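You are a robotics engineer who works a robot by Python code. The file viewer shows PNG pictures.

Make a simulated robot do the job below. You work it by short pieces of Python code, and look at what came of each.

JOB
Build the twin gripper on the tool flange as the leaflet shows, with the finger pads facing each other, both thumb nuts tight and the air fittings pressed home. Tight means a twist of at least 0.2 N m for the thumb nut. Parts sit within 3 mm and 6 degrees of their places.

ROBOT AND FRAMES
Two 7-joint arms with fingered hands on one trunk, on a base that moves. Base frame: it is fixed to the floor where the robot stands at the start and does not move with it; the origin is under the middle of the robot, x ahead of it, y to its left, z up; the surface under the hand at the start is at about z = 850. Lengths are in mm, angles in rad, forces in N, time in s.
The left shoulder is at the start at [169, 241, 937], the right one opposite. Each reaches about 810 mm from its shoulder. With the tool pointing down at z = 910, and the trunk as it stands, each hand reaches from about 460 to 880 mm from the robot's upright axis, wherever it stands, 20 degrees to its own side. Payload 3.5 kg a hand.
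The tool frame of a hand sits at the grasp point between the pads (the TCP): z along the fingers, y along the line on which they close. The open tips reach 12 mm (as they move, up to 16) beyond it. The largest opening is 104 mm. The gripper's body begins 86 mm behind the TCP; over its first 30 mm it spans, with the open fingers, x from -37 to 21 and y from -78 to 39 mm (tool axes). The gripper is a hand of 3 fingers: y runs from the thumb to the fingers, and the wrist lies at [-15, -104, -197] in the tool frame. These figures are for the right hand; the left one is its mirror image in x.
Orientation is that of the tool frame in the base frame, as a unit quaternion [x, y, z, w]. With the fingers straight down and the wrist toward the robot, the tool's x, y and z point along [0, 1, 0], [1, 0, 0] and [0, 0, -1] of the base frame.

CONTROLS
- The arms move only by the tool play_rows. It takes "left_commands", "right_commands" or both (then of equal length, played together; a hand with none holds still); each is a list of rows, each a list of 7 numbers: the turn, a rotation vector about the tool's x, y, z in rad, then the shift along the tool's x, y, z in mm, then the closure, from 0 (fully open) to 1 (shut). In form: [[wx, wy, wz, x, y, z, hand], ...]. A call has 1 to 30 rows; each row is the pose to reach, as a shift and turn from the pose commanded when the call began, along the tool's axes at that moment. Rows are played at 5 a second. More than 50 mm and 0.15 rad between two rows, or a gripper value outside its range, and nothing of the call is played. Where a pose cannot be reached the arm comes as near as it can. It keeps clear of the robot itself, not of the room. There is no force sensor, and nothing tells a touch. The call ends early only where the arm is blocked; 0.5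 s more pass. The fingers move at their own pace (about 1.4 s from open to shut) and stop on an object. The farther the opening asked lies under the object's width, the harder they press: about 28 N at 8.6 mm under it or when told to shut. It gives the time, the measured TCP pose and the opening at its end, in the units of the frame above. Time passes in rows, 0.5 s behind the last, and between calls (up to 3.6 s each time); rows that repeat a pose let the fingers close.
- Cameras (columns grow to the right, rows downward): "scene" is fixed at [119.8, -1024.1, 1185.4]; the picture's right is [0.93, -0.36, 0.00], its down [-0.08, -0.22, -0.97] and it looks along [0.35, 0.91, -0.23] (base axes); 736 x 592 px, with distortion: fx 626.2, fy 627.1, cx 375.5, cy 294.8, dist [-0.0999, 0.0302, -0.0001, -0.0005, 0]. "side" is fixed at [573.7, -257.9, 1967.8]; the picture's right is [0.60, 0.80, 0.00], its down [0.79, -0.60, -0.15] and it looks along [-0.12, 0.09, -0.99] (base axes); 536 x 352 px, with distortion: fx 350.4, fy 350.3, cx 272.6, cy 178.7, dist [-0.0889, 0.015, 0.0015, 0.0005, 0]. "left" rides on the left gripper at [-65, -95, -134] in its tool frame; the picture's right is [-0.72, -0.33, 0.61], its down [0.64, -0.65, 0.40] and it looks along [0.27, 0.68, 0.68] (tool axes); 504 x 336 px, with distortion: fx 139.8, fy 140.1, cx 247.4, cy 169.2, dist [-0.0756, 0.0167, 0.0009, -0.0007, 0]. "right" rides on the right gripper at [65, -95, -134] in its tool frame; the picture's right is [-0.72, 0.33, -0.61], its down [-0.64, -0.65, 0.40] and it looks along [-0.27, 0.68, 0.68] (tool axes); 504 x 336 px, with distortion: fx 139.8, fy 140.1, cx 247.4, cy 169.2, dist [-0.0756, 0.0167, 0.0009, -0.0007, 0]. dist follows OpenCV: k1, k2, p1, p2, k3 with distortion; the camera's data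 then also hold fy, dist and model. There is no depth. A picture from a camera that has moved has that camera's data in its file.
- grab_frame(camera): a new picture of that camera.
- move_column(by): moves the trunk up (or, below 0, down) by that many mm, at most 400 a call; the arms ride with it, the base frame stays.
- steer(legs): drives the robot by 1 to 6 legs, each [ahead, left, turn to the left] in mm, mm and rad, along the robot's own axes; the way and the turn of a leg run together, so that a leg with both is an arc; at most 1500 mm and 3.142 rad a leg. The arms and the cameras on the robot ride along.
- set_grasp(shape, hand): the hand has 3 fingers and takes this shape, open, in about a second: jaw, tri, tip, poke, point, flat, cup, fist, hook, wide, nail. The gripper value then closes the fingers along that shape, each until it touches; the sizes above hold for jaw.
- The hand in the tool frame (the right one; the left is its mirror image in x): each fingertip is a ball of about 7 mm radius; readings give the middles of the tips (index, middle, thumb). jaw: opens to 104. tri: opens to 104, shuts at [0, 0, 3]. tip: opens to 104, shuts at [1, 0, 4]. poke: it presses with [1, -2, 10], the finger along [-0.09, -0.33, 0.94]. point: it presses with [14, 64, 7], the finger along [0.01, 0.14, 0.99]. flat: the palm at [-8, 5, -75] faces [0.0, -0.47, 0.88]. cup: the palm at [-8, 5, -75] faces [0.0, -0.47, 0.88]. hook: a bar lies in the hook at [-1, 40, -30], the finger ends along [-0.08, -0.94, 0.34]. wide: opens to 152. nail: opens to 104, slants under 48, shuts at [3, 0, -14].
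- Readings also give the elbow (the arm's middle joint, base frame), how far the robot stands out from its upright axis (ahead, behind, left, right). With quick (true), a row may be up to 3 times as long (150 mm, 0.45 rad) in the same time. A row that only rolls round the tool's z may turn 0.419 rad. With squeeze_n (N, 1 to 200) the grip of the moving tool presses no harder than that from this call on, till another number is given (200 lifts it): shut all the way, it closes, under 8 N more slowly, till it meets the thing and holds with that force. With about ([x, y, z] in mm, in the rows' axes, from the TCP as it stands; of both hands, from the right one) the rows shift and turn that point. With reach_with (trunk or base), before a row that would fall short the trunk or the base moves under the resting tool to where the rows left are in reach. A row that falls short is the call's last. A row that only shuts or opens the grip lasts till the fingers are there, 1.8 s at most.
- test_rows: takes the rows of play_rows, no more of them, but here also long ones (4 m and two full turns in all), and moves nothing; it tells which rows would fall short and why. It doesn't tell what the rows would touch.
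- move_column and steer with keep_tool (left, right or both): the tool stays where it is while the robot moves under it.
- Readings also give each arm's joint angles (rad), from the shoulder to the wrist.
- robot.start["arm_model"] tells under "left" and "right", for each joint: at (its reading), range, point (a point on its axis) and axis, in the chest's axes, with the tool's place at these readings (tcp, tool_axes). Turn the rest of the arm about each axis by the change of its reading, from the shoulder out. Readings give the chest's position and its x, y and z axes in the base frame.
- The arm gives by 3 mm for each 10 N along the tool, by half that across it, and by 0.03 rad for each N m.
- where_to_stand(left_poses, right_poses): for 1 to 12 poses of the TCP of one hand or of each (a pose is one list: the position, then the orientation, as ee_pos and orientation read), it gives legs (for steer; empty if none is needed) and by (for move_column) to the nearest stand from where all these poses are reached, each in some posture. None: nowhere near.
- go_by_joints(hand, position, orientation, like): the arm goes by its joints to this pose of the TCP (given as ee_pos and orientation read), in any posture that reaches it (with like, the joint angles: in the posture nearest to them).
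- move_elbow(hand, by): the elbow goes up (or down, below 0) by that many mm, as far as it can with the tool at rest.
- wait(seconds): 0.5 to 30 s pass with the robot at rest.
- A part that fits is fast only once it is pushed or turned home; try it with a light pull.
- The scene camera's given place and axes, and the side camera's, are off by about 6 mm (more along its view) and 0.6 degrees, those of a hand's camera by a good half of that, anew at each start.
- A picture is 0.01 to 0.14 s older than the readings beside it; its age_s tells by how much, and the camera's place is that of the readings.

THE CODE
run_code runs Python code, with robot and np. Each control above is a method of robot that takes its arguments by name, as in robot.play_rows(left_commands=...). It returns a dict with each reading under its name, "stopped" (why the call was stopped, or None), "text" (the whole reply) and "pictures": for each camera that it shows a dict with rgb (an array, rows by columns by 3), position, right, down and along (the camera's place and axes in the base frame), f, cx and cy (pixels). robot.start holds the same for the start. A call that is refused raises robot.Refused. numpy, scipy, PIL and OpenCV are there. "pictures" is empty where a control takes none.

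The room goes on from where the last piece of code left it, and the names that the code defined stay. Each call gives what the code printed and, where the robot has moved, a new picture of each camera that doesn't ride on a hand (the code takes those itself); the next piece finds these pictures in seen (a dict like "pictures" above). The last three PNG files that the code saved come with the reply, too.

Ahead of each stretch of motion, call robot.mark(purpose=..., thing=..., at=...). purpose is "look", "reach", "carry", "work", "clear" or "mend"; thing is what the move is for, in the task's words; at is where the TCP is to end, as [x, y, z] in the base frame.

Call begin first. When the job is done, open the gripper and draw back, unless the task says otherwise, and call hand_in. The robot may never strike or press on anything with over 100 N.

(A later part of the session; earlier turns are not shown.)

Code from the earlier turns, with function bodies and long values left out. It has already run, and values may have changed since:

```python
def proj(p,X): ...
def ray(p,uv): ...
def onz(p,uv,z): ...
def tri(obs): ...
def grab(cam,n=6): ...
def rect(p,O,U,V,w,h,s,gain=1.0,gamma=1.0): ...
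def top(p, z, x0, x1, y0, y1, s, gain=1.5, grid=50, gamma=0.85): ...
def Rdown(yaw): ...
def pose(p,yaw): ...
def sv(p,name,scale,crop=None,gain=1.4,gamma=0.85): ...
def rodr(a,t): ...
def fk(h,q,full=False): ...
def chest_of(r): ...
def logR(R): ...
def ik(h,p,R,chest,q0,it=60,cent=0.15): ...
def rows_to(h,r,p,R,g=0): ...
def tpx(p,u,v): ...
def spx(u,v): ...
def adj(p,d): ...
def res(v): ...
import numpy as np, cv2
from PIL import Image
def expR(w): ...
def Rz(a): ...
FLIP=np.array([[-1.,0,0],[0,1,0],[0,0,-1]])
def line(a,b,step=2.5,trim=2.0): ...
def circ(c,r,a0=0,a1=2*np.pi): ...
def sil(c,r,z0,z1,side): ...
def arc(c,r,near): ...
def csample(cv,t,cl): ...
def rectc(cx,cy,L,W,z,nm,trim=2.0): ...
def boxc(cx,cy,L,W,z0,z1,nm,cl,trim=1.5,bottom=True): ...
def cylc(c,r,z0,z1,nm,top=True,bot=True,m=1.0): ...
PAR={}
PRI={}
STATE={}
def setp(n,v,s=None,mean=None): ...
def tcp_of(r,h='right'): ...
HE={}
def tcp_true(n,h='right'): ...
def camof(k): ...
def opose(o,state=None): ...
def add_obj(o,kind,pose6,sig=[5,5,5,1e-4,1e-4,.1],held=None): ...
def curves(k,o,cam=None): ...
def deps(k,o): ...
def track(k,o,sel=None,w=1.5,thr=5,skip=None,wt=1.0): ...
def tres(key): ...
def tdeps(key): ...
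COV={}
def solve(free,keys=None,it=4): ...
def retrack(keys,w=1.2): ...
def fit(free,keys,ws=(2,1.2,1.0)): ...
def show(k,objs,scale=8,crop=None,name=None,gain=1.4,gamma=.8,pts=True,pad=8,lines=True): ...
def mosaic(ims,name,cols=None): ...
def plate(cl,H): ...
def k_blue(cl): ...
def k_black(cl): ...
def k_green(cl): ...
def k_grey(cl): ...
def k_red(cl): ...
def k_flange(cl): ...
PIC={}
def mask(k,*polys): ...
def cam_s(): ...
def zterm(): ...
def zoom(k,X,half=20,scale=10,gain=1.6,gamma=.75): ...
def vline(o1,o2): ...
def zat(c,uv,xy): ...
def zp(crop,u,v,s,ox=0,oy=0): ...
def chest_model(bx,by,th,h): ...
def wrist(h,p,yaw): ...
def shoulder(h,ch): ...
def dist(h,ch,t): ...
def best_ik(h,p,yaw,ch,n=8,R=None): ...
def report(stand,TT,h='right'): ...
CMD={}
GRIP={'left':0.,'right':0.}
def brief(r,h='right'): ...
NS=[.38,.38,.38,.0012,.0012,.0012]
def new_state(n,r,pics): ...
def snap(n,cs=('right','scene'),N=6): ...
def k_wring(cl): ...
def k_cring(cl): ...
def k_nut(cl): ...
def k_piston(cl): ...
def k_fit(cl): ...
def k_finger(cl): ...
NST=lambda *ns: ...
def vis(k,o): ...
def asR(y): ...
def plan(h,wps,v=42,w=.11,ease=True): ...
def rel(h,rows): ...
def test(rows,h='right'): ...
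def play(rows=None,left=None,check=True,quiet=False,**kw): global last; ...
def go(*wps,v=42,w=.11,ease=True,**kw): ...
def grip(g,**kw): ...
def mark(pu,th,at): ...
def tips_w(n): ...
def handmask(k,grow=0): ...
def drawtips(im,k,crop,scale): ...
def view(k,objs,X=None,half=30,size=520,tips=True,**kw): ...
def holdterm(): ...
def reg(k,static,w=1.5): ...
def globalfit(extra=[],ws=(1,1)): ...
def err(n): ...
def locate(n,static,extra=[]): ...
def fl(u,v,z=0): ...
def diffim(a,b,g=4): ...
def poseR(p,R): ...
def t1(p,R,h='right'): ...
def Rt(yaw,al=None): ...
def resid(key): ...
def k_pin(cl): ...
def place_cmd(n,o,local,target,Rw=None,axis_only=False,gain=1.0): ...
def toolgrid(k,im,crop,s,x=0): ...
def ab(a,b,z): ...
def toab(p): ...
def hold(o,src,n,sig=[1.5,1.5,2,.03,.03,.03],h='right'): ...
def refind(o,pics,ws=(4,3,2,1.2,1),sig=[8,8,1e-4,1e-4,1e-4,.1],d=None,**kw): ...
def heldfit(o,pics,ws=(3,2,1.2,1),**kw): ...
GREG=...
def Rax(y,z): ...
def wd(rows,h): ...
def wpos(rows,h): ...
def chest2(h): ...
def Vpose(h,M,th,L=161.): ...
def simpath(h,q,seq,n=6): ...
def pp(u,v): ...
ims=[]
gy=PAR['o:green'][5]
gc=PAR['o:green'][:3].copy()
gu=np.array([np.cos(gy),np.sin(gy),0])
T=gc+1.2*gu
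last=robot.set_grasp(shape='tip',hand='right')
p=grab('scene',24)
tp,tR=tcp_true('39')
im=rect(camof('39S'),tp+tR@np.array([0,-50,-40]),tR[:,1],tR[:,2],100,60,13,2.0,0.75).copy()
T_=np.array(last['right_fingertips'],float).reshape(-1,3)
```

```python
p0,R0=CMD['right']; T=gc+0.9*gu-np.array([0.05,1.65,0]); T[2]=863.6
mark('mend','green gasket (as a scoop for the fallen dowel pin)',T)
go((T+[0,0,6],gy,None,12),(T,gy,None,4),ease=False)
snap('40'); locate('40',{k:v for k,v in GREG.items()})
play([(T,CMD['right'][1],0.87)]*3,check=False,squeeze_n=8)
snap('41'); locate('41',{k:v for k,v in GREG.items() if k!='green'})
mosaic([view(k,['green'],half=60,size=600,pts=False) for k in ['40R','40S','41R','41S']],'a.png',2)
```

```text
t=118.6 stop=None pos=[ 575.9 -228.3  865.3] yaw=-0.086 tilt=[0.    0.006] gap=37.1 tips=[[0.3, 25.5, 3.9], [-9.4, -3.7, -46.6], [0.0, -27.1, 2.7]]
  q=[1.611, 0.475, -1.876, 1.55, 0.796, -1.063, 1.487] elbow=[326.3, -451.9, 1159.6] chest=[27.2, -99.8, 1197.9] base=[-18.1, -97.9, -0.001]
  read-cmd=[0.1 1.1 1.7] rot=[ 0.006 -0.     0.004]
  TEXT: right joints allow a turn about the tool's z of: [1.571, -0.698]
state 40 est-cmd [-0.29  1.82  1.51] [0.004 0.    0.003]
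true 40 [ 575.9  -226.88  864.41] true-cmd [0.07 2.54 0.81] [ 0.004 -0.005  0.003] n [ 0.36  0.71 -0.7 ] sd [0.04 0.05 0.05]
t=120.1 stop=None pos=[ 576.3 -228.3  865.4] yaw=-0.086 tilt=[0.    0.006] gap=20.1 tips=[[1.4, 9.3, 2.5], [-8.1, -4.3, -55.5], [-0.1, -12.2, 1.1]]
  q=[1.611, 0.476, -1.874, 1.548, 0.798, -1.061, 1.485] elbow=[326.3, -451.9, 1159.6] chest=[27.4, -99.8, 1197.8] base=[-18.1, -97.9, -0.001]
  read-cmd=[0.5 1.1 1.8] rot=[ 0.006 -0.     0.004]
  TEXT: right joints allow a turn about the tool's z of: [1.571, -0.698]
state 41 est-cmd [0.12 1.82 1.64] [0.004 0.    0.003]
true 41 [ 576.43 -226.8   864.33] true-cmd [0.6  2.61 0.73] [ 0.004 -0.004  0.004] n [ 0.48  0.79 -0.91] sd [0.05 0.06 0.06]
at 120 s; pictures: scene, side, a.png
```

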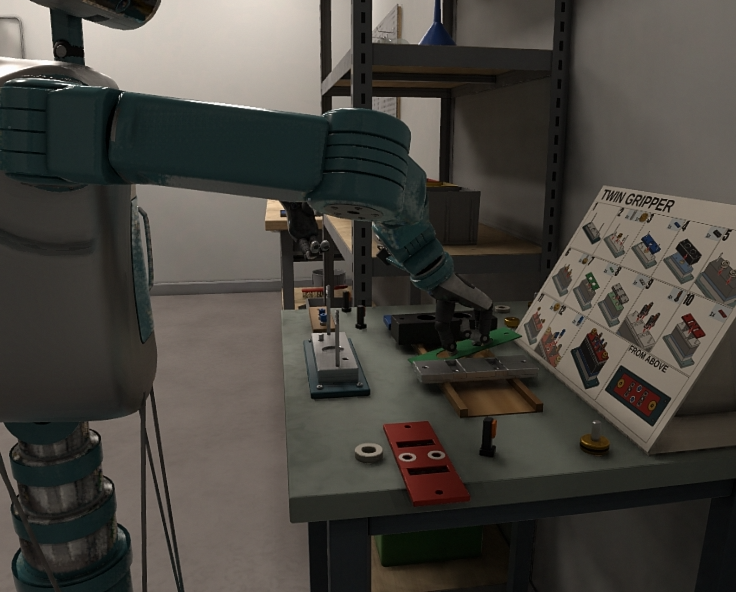

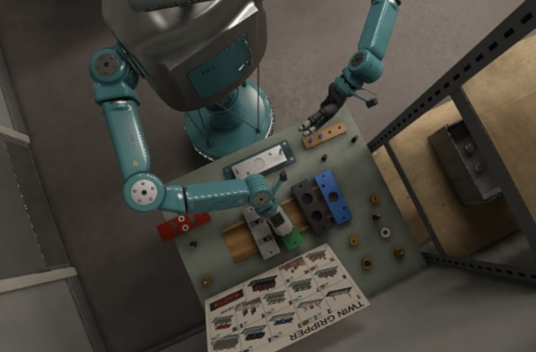

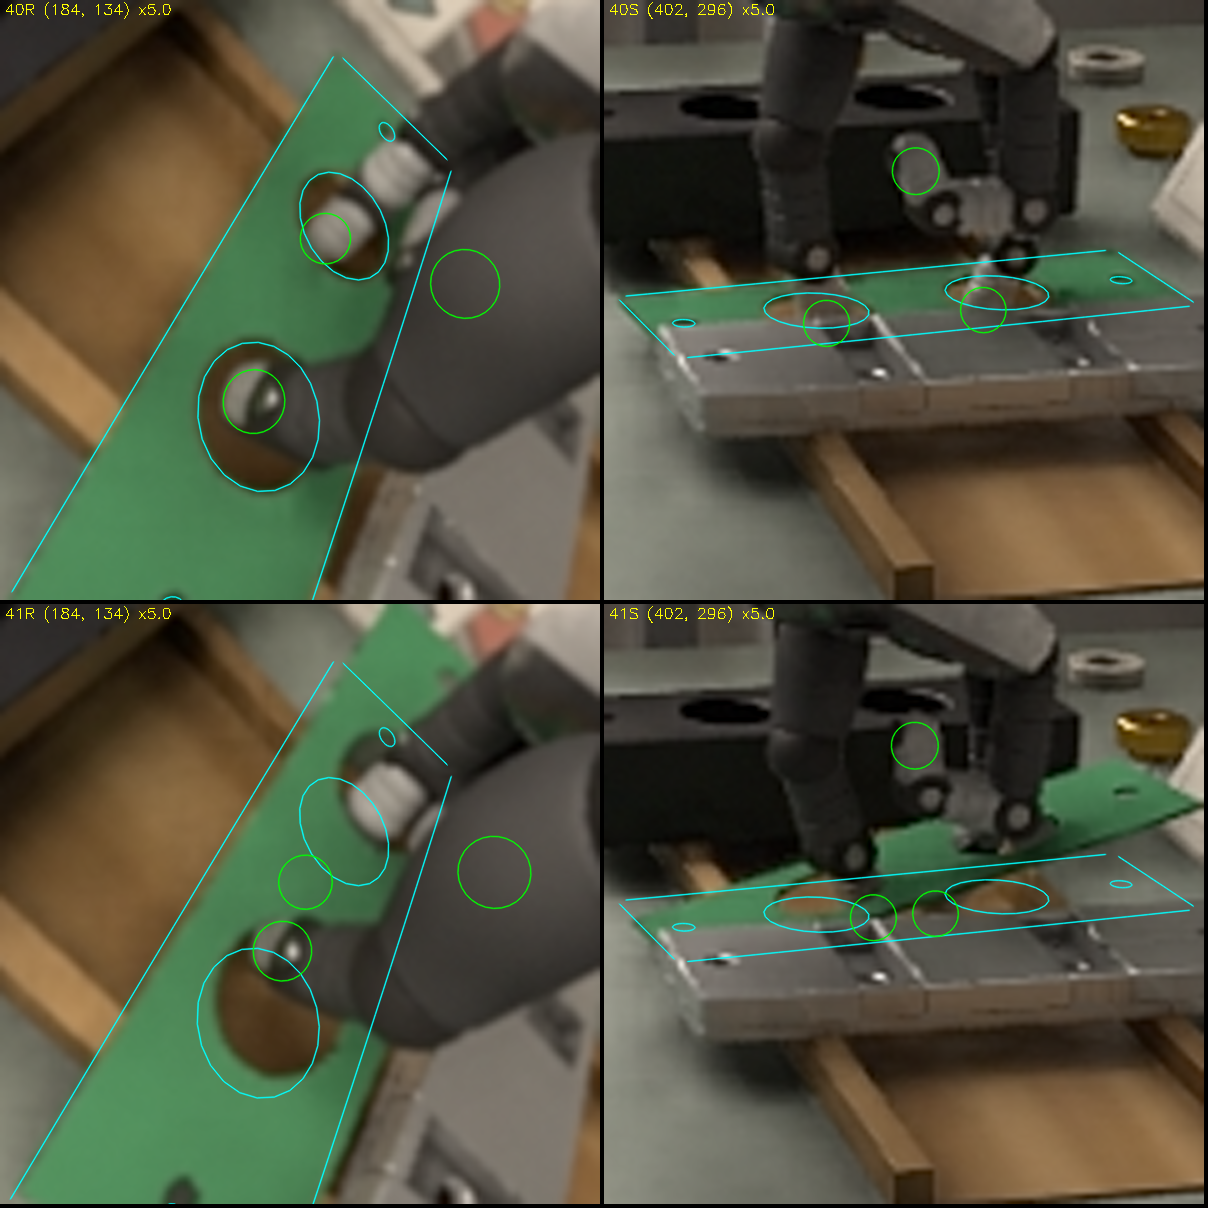

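```python
print(FLIP)
hold('hgr','green','41',sig=[5,5,10,.2,.2,.2])
PAR['o:hgr']+=np.array([0,0,15,0,0,0])
print(opose('hgr','41'))
import itertools
def tryp(d):
    PAR['o:hgr']=P0+np.array(d); return [view(k,['hgr'],half=(70,70) if k[-1]=='S' else (100,100),size=650,pts=False,tips=False) for k in ['41R','41S']]
P0=PAR['o:hgr'].copy()
mosaic(tryp([0,0,0,0.2,0,0])+tryp([0,0,0,-0.2,0,0]),'a.png',2)
```

```text
[[-1.  0.  0.]
 [ 0.  1.  0.]
 [ 0.  0. -1.]]
hgr [ 0.993 -1.357  2.105 -0.004 -0.004  1.567]
(array([ 574.918, -227.746,  881.428]), array([[ 0.996,  0.09 ,  0.   ],
       [-0.09 ,  0.996, -0.   ],
       [-0.   ,  0.   ,  1.   ]]))
at 120 s; pictures: a.png
```

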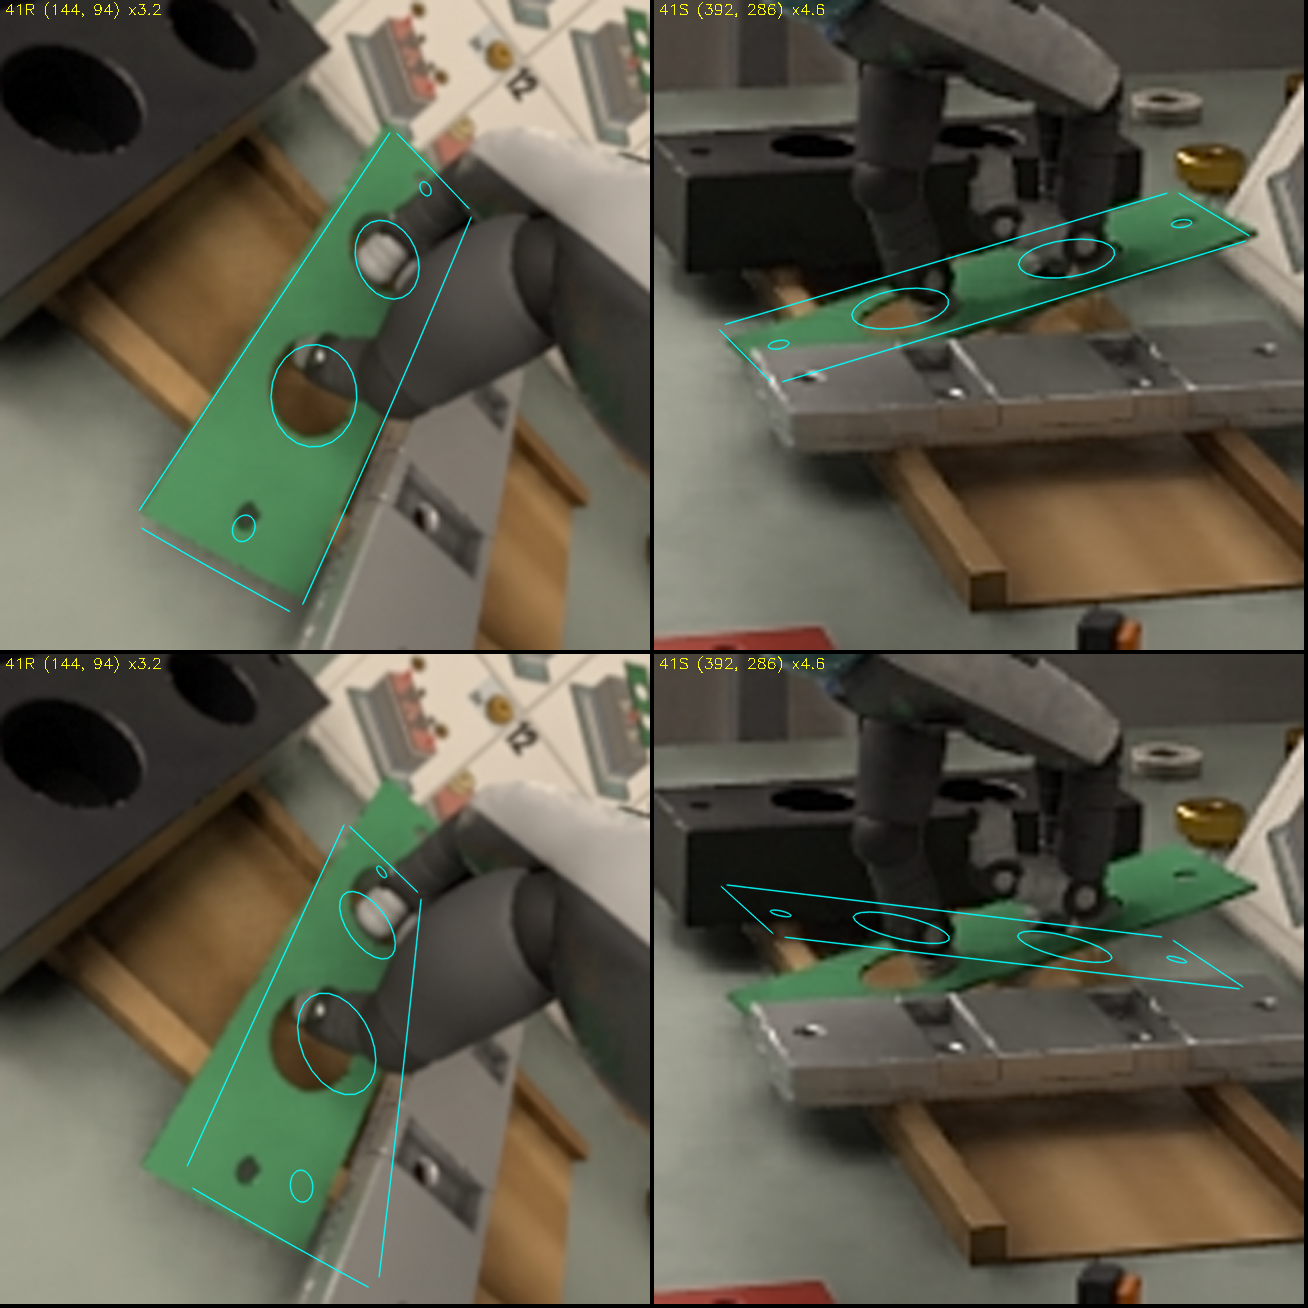

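```python
PAR['o:hgr']=P0+np.array([1,2,-1,0.225,0,0]); setp('o:hgr',PAR['o:hgr'],[5,5,10,.2,.2,.2])
heldfit('hgr',['41R'],skip='i|b|v|t-y')
p0,R0=CMD['right']
HOV=np.array([410,-175,1020.])
mark('mend','green gasket (as a scoop for the fallen dowel pin)',HOV)
rows=plan('right',[(p0+[0,4,25],gy,None,12),(p0+[-25,12,115],gy+.25,None,30),(HOV,np.pi/2,None,30)],w=.11)
play(rows)
snap('42',('right','scene','left'))
mosaic([view('42R',['hgr'],half=(110,110),size=650,pts=False,tips=False),view('42S',['hgr'],half=(70,70),size=650,pts=False,tips=False),sv(PIC['42L'],None,1.3)],'a.png',2)
```

```text
hgr [ 0.084  2.12  14.652  0.235 -0.065  1.598] [0.139 0.105 0.263 0.005 0.017 0.003]
t=124.6 stop=None pos=[ 409.7 -174.5 1021.3] yaw=1.573 tilt=[-0.     0.002] gap=15.2 tips=[[0.3, 14.2, 4.2], [-9.4, -4.6, -46.8], [0.6, -15.4, 3.0]]
  q=[1.796, 0.745, -1.597, 1.909, 1.936, -0.993, -0.496] elbow=[288.7, -522.2, 1213.9] chest=[29.6, -97.9, 1194.6] base=[-18.1, -97.9, -0.001]
  read-cmd=[-0.3  0.5  1.3] rot=[ 0.002 -0.     0.002]
  TEXT: right joints allow a turn about the tool's z of: [3.665, -2.793]
state 42 est-cmd [0.65 0.54 0.66] [ 0.002 -0.001  0.001]
at 125 s; pictures: scene, side, a.png
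```

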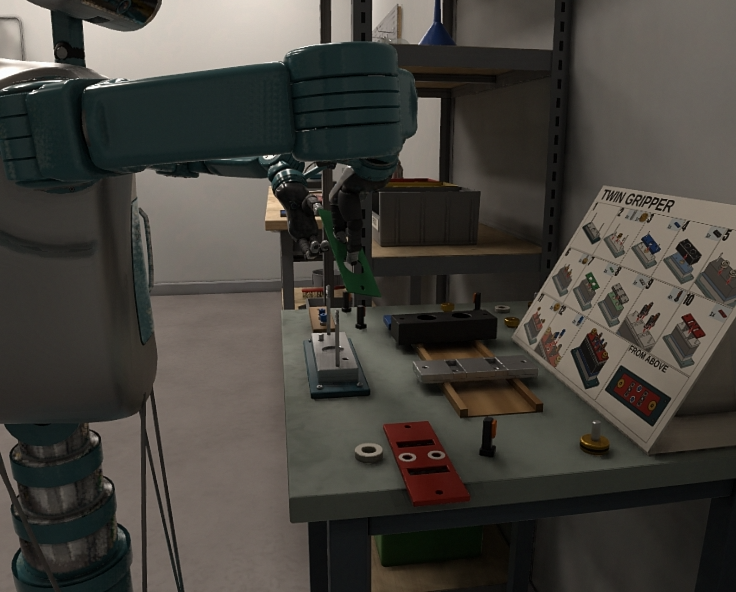

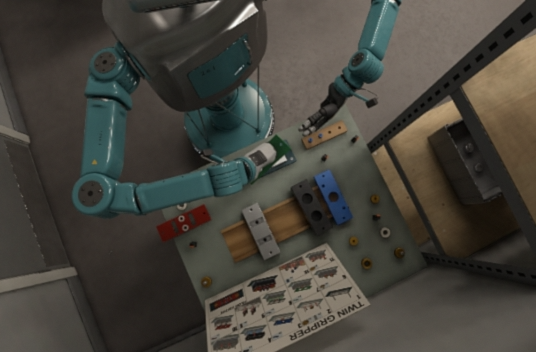

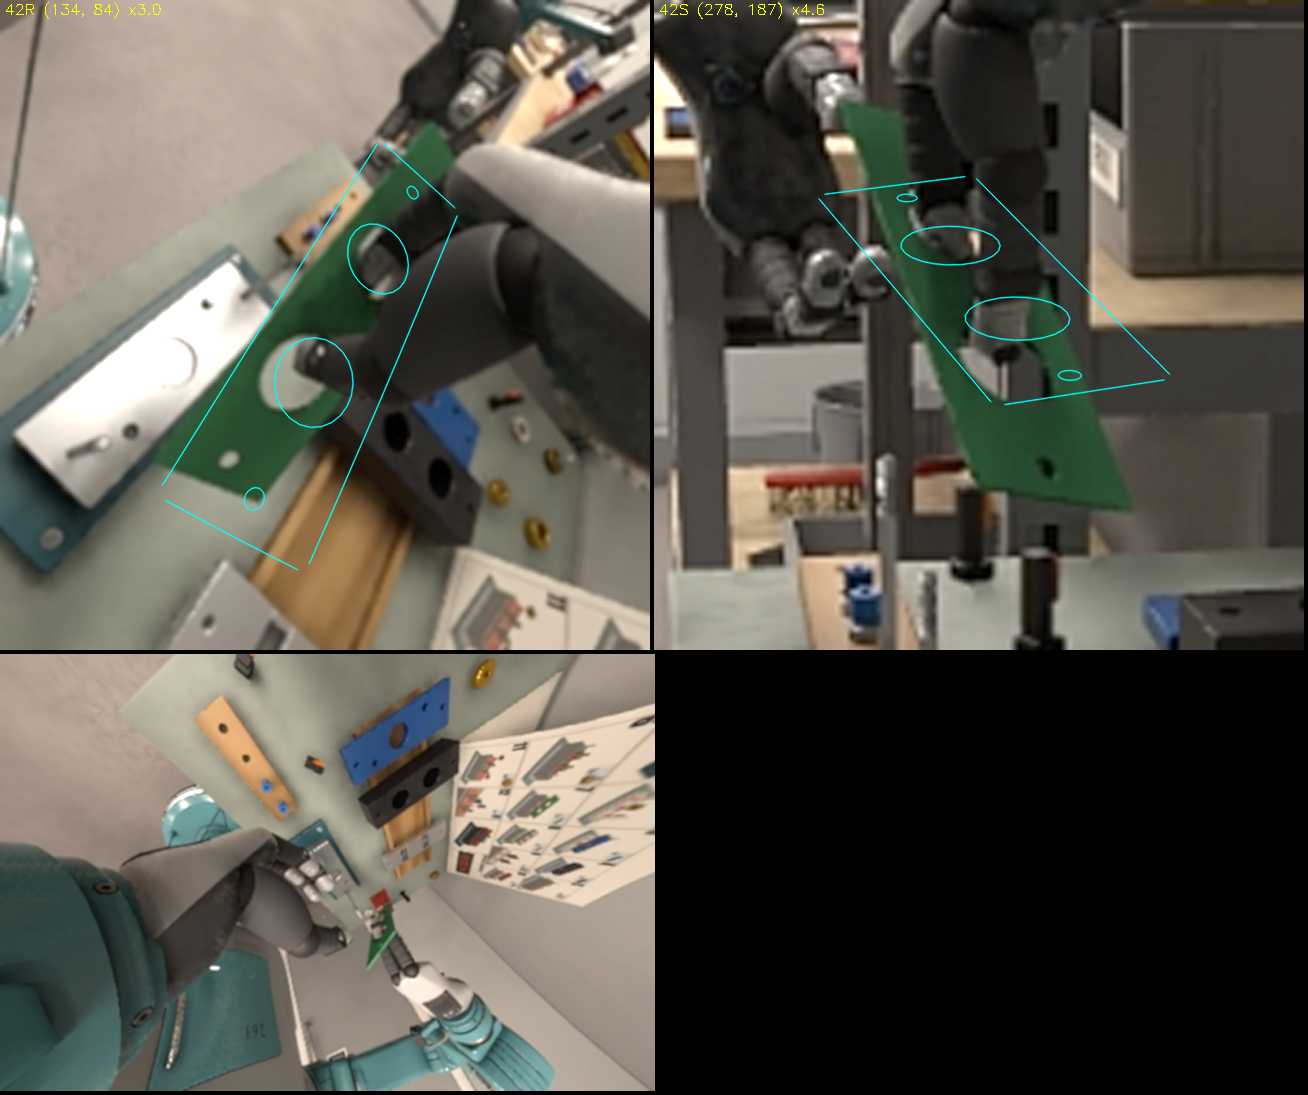

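```python
from scipy.optimize import least_squares
def uvof(k,c,s,u,v): return np.array([c[0]+(u+.5)/s-.5,c[1]+(v+.5)/s-.5])
sR=650/220; sS=650/140
# clicked points: local (x along, y across)
obs=[('42R',uvof('42R',(134,84),sR,229,459),(-73,0,0)),('42R',uvof('42R',(134,84),sR,155,461),(-85,28,0)),('42R',uvof('42R',(134,84),sR,260,502),(-85,-28,0)),('42R',uvof('42R',(134,84),sR,432,121),(85,28,0)),
('42S',uvof('42S',(278,187),sS,1046-654,467),(-73,0,0)),('42S',uvof('42S',(278,187),sS,973-654,486),(-85,28,0)),('42S',uvof('42S',(278,187),sS,1135-654,511),(-85,-28,0)),('42S',uvof('42S',(278,187),sS,838-654,100),(85,28,0))]
def pnp(o,obs,n):
    def f(v):
        PAR['o:'+o]=v.copy(); p,R=opose(o,n); return np.concatenate([proj(camof(k),p+R@np.array(l,float))[0]-uv for k,uv,l in obs])
    r=least_squares(f,PAR['o:'+o].copy()); f(r.x); print(r.x,r.fun.round(1)); return r.x
v=pnp('hgr',obs,'42'); setp('o:hgr',v,[5,5,10,.2,.2,.2])
heldfit('hgr',['42R','42S'],ws=(2,1.5,1),skip='i|b|v')
p,R=opose('hgr','42'); print(p,R,p+73*R[:,0])
mosaic([view('42R',['hgr'],half=(90,90),size=650,tips=True),view('42S',['hgr'],half=(60,60),size=650,tips=True),show('42L',['hgr'],scale=650,pts=False,pad=25)],'a.png',2)
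brief(last,'left')
```

```text
[1.066 5.479 8.678 0.589 0.337 1.67 ] [ 0.4 -0.3 -1.1 -0.5 -0.2 -0.1 -0.1 -0.5  0.3  0.2  1.3 -0.2  0.1 -0.3  0.7  0.3]
hgr [0.965 4.034 8.485 0.607 0.325 1.669] [0.074 0.108 0.122 0.002 0.003 0.002]
[ 411.605 -170.445 1029.154] [[ 0.    -0.954  0.301]
 [ 0.808 -0.177 -0.562]
 [ 0.589  0.243  0.771]] [ 411.627 -111.44  1072.136]
t=124.6 stop=None pos=[ 410.1  -23.9 1042. ] yaw=-0.001 tilt=[-0.001 -1.   ] gap=40.6 tips=[[-9.4, 27.3, 4.0], [9.3, 27.1, 4.4], [0.4, -27.8, 3.1]]
  q=[1.464, 1.056, -1.438, 2.054, 2.063, -0.827, 2.302] elbow=[219.1, 389.5, 1154.8] chest=[29.6, -97.9, 1194.6] base=[-18.1, -97.9, -0.001]
  read-cmd=[0.1 1.1 2. ] rot=[ 0.    -0.001 -0.001]
  TEXT: right joints allow a turn about the tool's z of: [3.665, -2.793]
at 125 s; pictures: a.png
```

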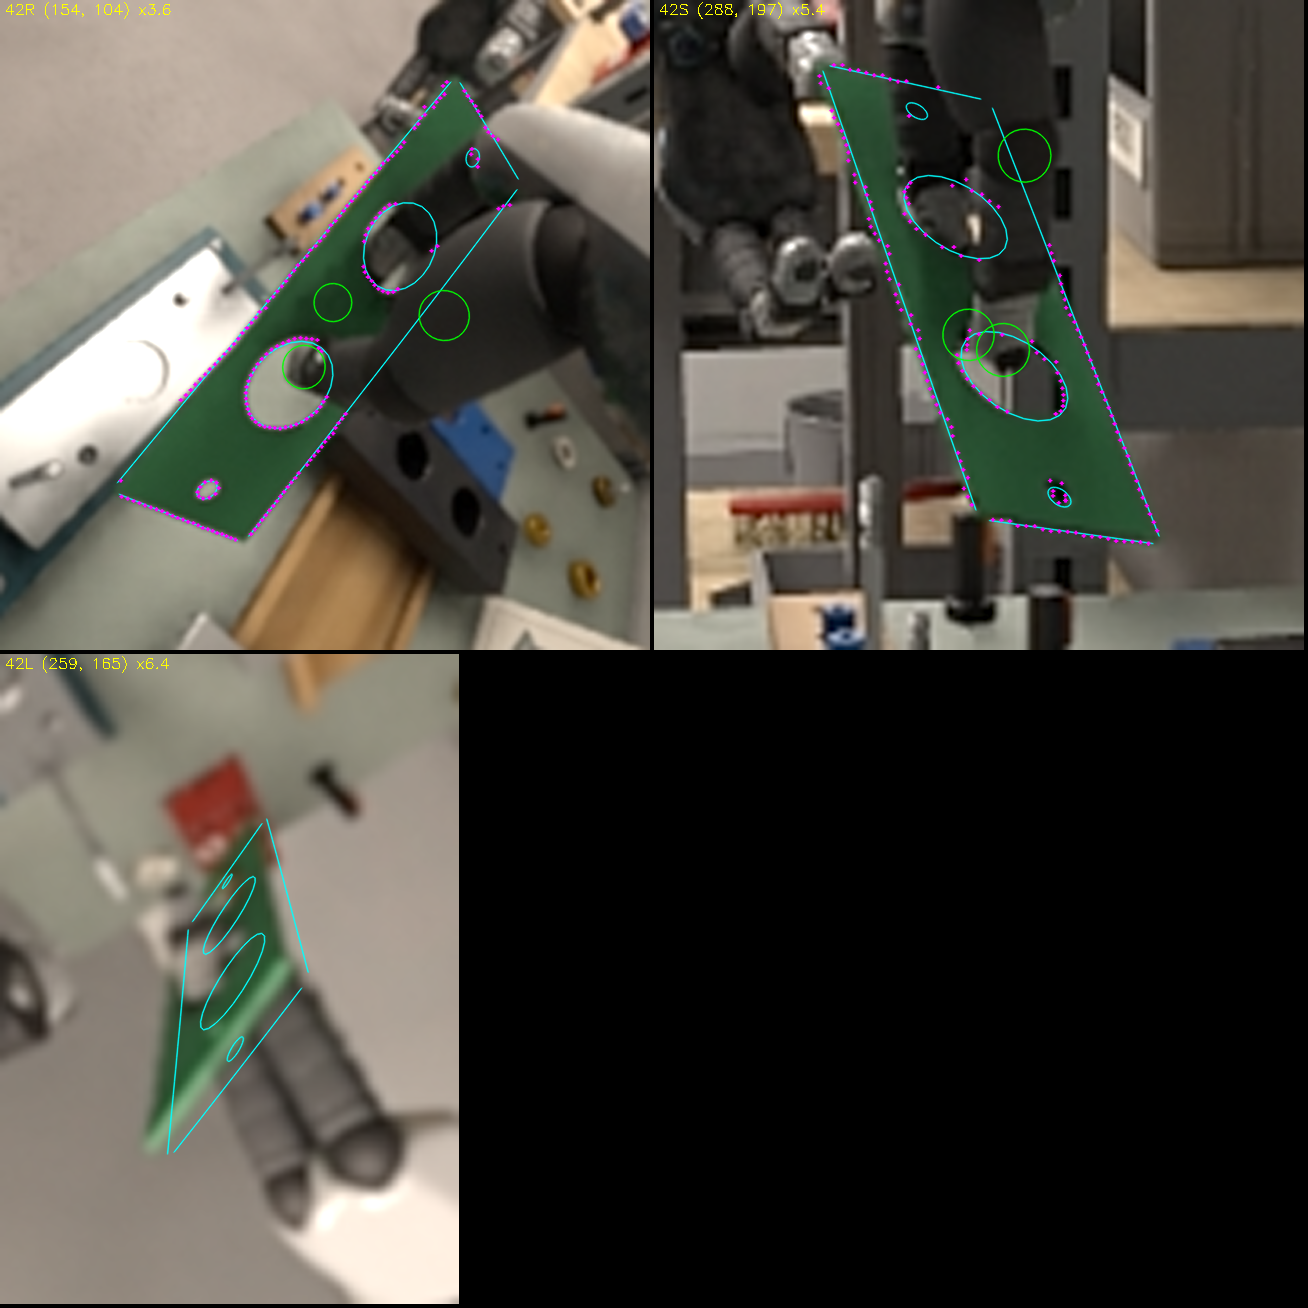

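```python
im=show('42L',['blue','black','grey','holder','flange','hgr'],scale=3.2,crop=(130,0,440,280),pts=False)
Image.fromarray(im).save('a.png')
```

```text
at 125 s; pictures: a.png
```

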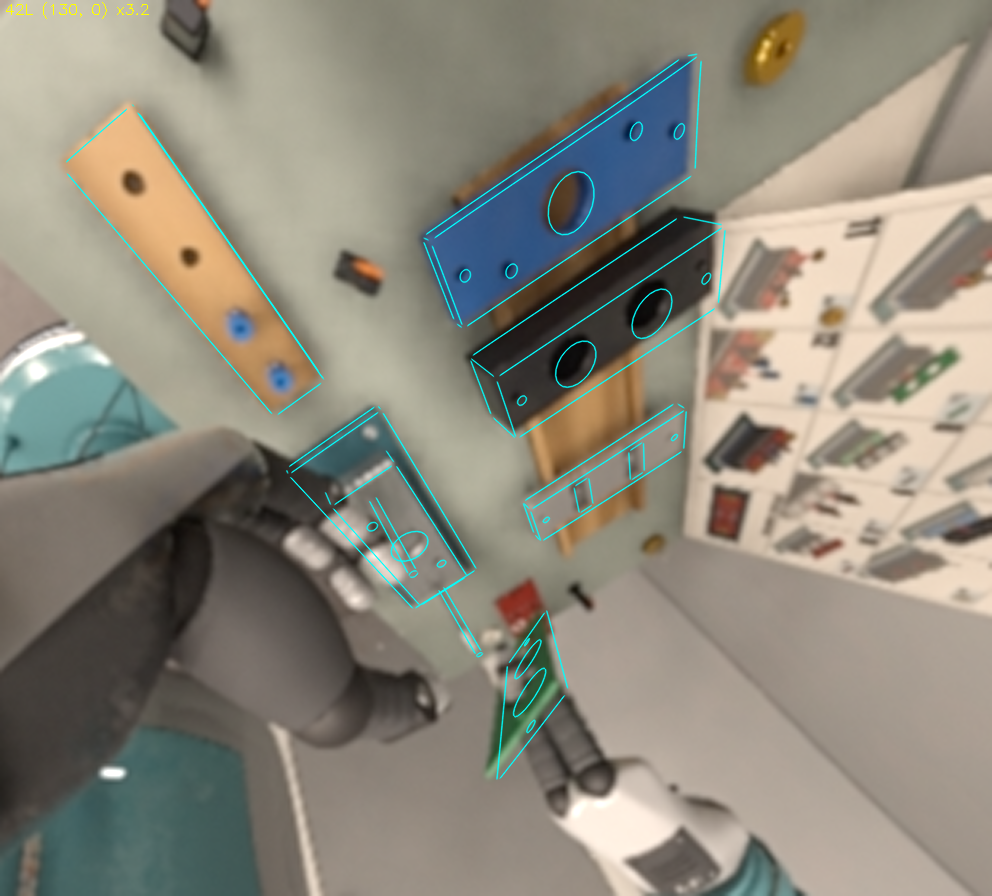

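```python
print(PAR['cam:left'],PRI['cam:left'],PAR['cam:right'],NS)
locate('42',{'black':{'sel':'t|b|v'},'flange':{'sel':'t|Bt|s.s|c|d-'},'grey':{'skip':'b|v|i'},'blue':{'sel':'t'}})
LREG={'blue':{'skip':'b|v|i'},'black':{'sel':'b|v|t-y|t\\+x|t-x|c'},'grey':{'sel':'t'},'holder':{},'flange':{'sel':'Bt\\+x|Bt-y|Bb|s-s'}}
reg('42L',LREG,w=2.5)
keys=[('42L',o) for o in LREG]
fit(['cam:left','n:42:left'],keys,ws=(2.5,1.5,1))
print(PAR['cam:left'],PAR['n:42:left'],COV['cam:left'].round(3))
heldfit('hgr',['42R','42S'],ws=(1.5,1),skip='i|b|v')
def tips_h(n,h):
    p,R=tcp_true(n,h); return p+np.array(STATE[n]['r'][h+'_fingertips'],float).reshape(-1,3)@R.T
def drawballs(im,k,crop,scale,Xs,r=7,col=(0,255,0)):
    cam=camof(k)
    for X in Xs:
        v=X-cam['position']; v/=np.linalg.norm(v); e1=np.cross(v,[0.01,0,1]); e1/=np.linalg.norm(e1); e2=np.cross(v,e1); an=np.linspace(0,2*np.pi,30)
        uv=proj(cam,X+r*(np.outer(np.cos(an),e1)+np.outer(np.sin(an),e2))); cv2.polylines(im,[(((uv-crop[:2]+.5)*scale-.5)*16).round().astype(np.int32)],False,col,1,cv2.LINE_AA,4)
    return im
def view2(k,objs,X,half=30,size=520,**kw):
    uv=proj(camof(k),X)[0]; H_,W_=PIC[k]['f32'].shape[:2]; hx,hy=(half,half) if np.isscalar(half) else half
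    c=(max(0,int(uv[0]-hx)),max(0,int(uv[1]-hy)),min(W_,int(uv[0]+hx)),min(H_,int(uv[1]+hy))); s=size/(2*max(hx,hy))
    if objs: im=show(k,objs,s,crop=c,**kw)
    else:
        im=sv(PIC[k],None,s,c,kw.get('gain',1.4),kw.get('gamma',.8)).copy(); cv2.putText(im,'%s %s x%.2f'%(k,c[:2],s),(4,14),0,.5,(255,255,0),1)
    n=PIC[k]['state']
    if kw.get('lines',True):
        for h in ['left','right']: drawballs(im,k,c,s,tips_h(n,h))
    return im
XL=tcp_true('42','left')[0]
mosaic([view2('42L',['hgr','flange'],XL,half=60,size=700,pts=False),view2('42S',['hgr'],XL,half=40,size=700,pts=False),view2('42R',['hgr'],XL,half=30,size=700,pts=False)],'a.png',2)
```

```text
[-2.933  0.213  3.145 -0.007 -0.001  0.002] (array([0., 0., 0., 0., 0., 0.]), array([3.   , 3.   , 4.   , 0.005, 0.005, 0.005])) [ 0.562  2.681 -1.602  0.002 -0.002 -0.005] [0.38, 0.38, 0.38, 0.0012, 0.0012, 0.0012]
true 42 [ 409.86 -173.36 1021.26] true-cmd [-0.14  1.64  1.26] [ 0.004 -0.002  0.001] n [-0.79  1.1   0.6 ] sd [0.11 0.14 0.15]
[-1.09   4.049  2.365 -0.001  0.002  0.002] [-0.06  -0.03   0.022 -0.    -0.     0.   ] [0.572 0.518 0.449 0.002 0.001 0.001]
hgr [1.208 4.023 8.19  0.611 0.317 1.668] [0.079 0.115 0.135 0.002 0.003 0.002]
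at 125 s; pictures: a.png
```

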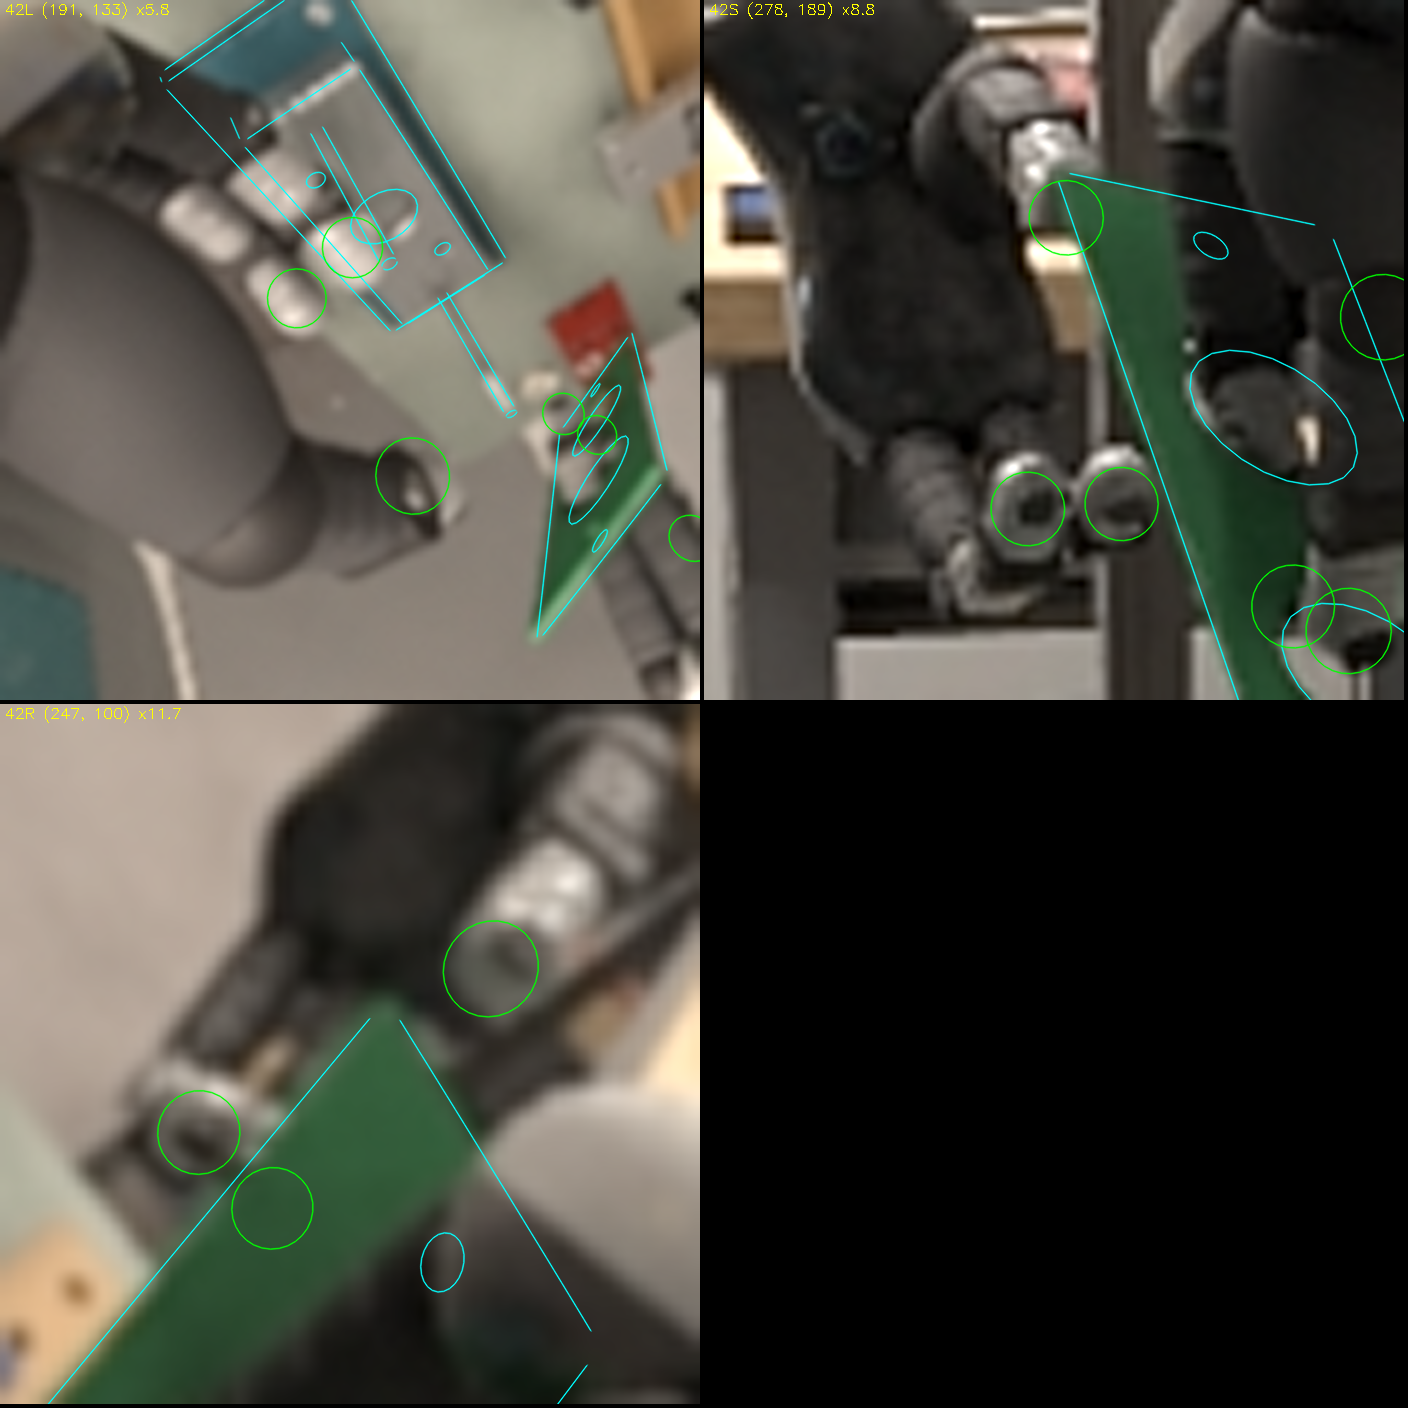

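```python
p,R=opose('hgr','42'); Hh=p+73*R[:,0]-1*R[:,2]
RL=Rax(-R[:,2],-R[:,0]); print(RL,Hh)
eL=tcp_true('42','left')[0]-CMD['left'][0]; print(eL)
TL=Hh-1.0*RL[:,2]-eL
pre=TL-32*RL[:,2]
rows=plan('left',[(pre-14*RL[:,2],RL,0.856),(pre,RL,None,20)],v=30,w=.11)
print(test(rows+[(TL,RL,.856)],'left'),len(rows),pre)
mark('mend','green gasket (handed to the left hand as a scoop)',TL)
play(left=rows,quiet=True); brief(last,'left')
snap('43',('right','scene','left'))
XL=tcp_true('43','left')[0]
mosaic([view2('43L',['hgr'],XL,half=60,size=700,pts=False),view2('43S',['hgr'],XL+[0,-30,-30],half=60,size=700,pts=False),view2('43R',['hgr'],XL+[0,-40,-30],half=70,size=700,pts=False)],'a.png',2)
```

```text
[[-0.956 -0.292  0.001]
 [-0.174  0.567 -0.805]
 [ 0.234 -0.77  -0.593]] [ 410.653 -110.013 1071.974]
[-0.705  1.361  0.902]
True 9 [ 411.311  -84.799 1090.637]
t=126.9 stop=None pos=[ 410.3  -85.7 1092.5] yaw=2.049 tilt=[-0.    -0.806] gap=14.3 tips=[[-7.9, 15.2, 3.6], [8.9, 13.8, 4.4], [0.7, -14.8, 2.7]]
  q=[1.988, 0.522, -1.625, 1.77, 2.103, -1.374, 3.007] elbow=[314.6, 267.5, 1271.7] chest=[26.6, -98.0, 1200.6] base=[-18.1, -97.9, -0.001]
  read-cmd=[-1.  -0.9  1.9] rot=[-0.002  0.002 -0.001]
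  TEXT: left joints allow a turn about the tool's z of: [6.283, -0.698]
state 43 est-cmd [-0.24  0.16  1.18] [ 0.002 -0.003  0.002]
at 127 s; pictures: scene, side, a.png
```

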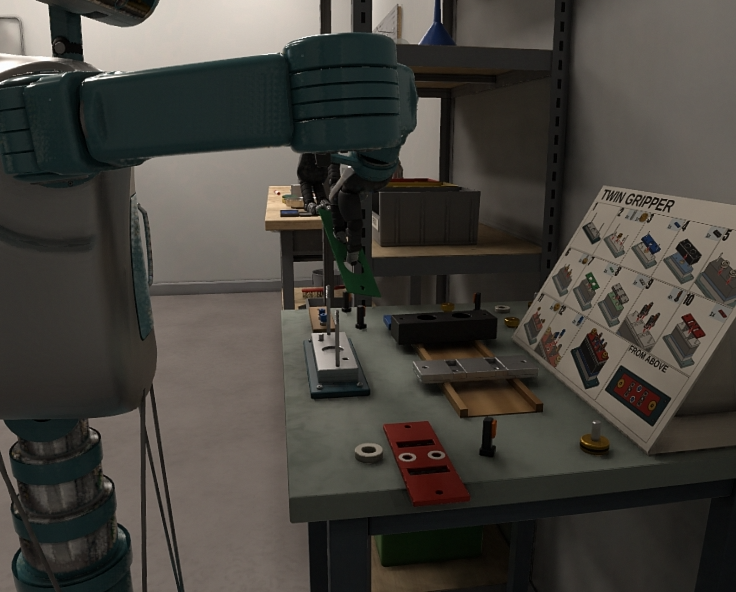

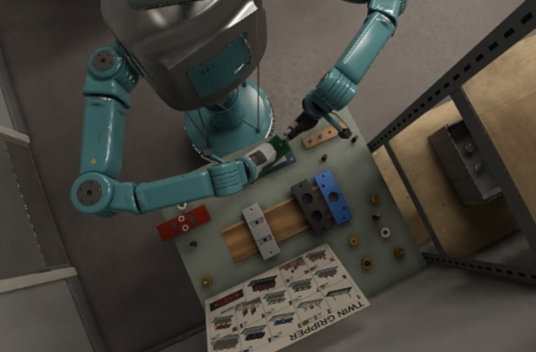

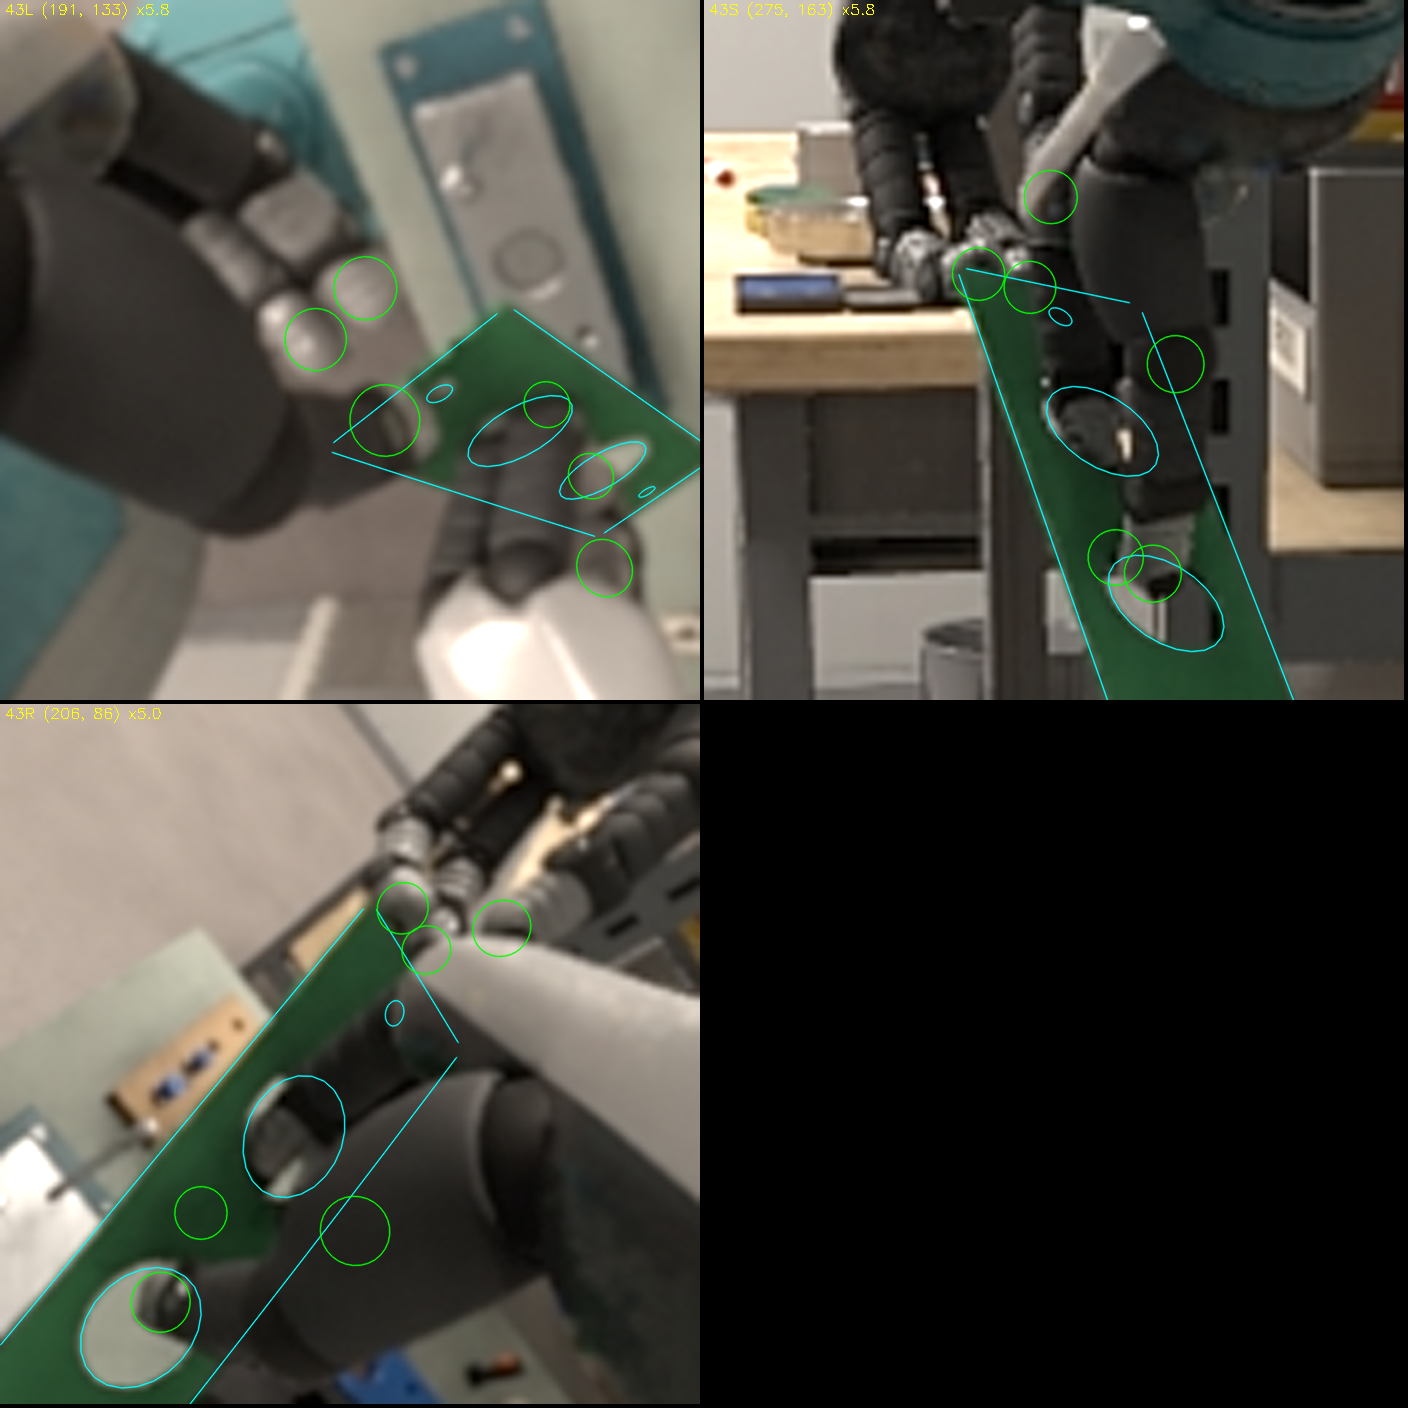

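```python
print(STATE['10']['r']['right_fingertips'],STATE['11']['r']['right_fingertips'],STATE['43']['r']['left_fingertips'])
cR=camof('10R'); cL=camof('43L'); print(cR['cx'],cL['cx'],HE)
tpR,tRR=tcp_true('10'); tpL,tRL=tcp_true('43','left')
def toolview(cam,tp,tR,mir,depth=163):
    # virtual view from nominal right camera place, sampled on a plane through the TCP
    c0=np.array([65,-95,-134.]); a=-c0/np.linalg.norm(c0); e1=np.cross([0,0,1.],a); e1/=np.linalg.norm(e1); e2=np.cross(a,e1)
    M=np.diag([-1,1,1.]) if mir else np.eye(3)
    o=-50*e1-50*e2
    return rect(cam,tp+tR@M@o,tR@M@e1,tR@M@e2,100,100,7,1.5,.8).copy()
A=toolview(cR,tpR,tRR,False); Bm=toolview(cL,tpL,tRL,True)
for im in (A,Bm):
    for i in range(0,700,70):
        for j in range(0,700,70): cv2.drawMarker(im,(i,j),(255,255,0),cv2.MARKER_CROSS,7,1)
mosaic([A,Bm],'a.png')
```

```text
[[9.0, 14.3, 4.5], [-8.9, 13.9, 4.4], [-0.5, -15.2, 3.2]] [[9.0, 14.3, 4.5], [-8.9, 13.9, 4.4], [-0.5, -15.2, 3.2]] [[-7.9, 15.2, 3.6], [8.9, 13.8, 4.4], [0.7, -14.8, 2.7]]
247.4 247.4 {'right': (array([  65.3,  -94.7, -133.7]), array([[-0.72 , -0.641, -0.267],
       [ 0.327, -0.652,  0.684],
       [-0.612,  0.405,  0.679]])), 'left': (array([ -65.3,  -94.7, -133.7]), array([[-0.72 ,  0.641,  0.267],
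       [-0.327, -0.652,  0.684],
       [ 0.612,  0.405,  0.679]]))}
at 127 s; pictures: a.png
```

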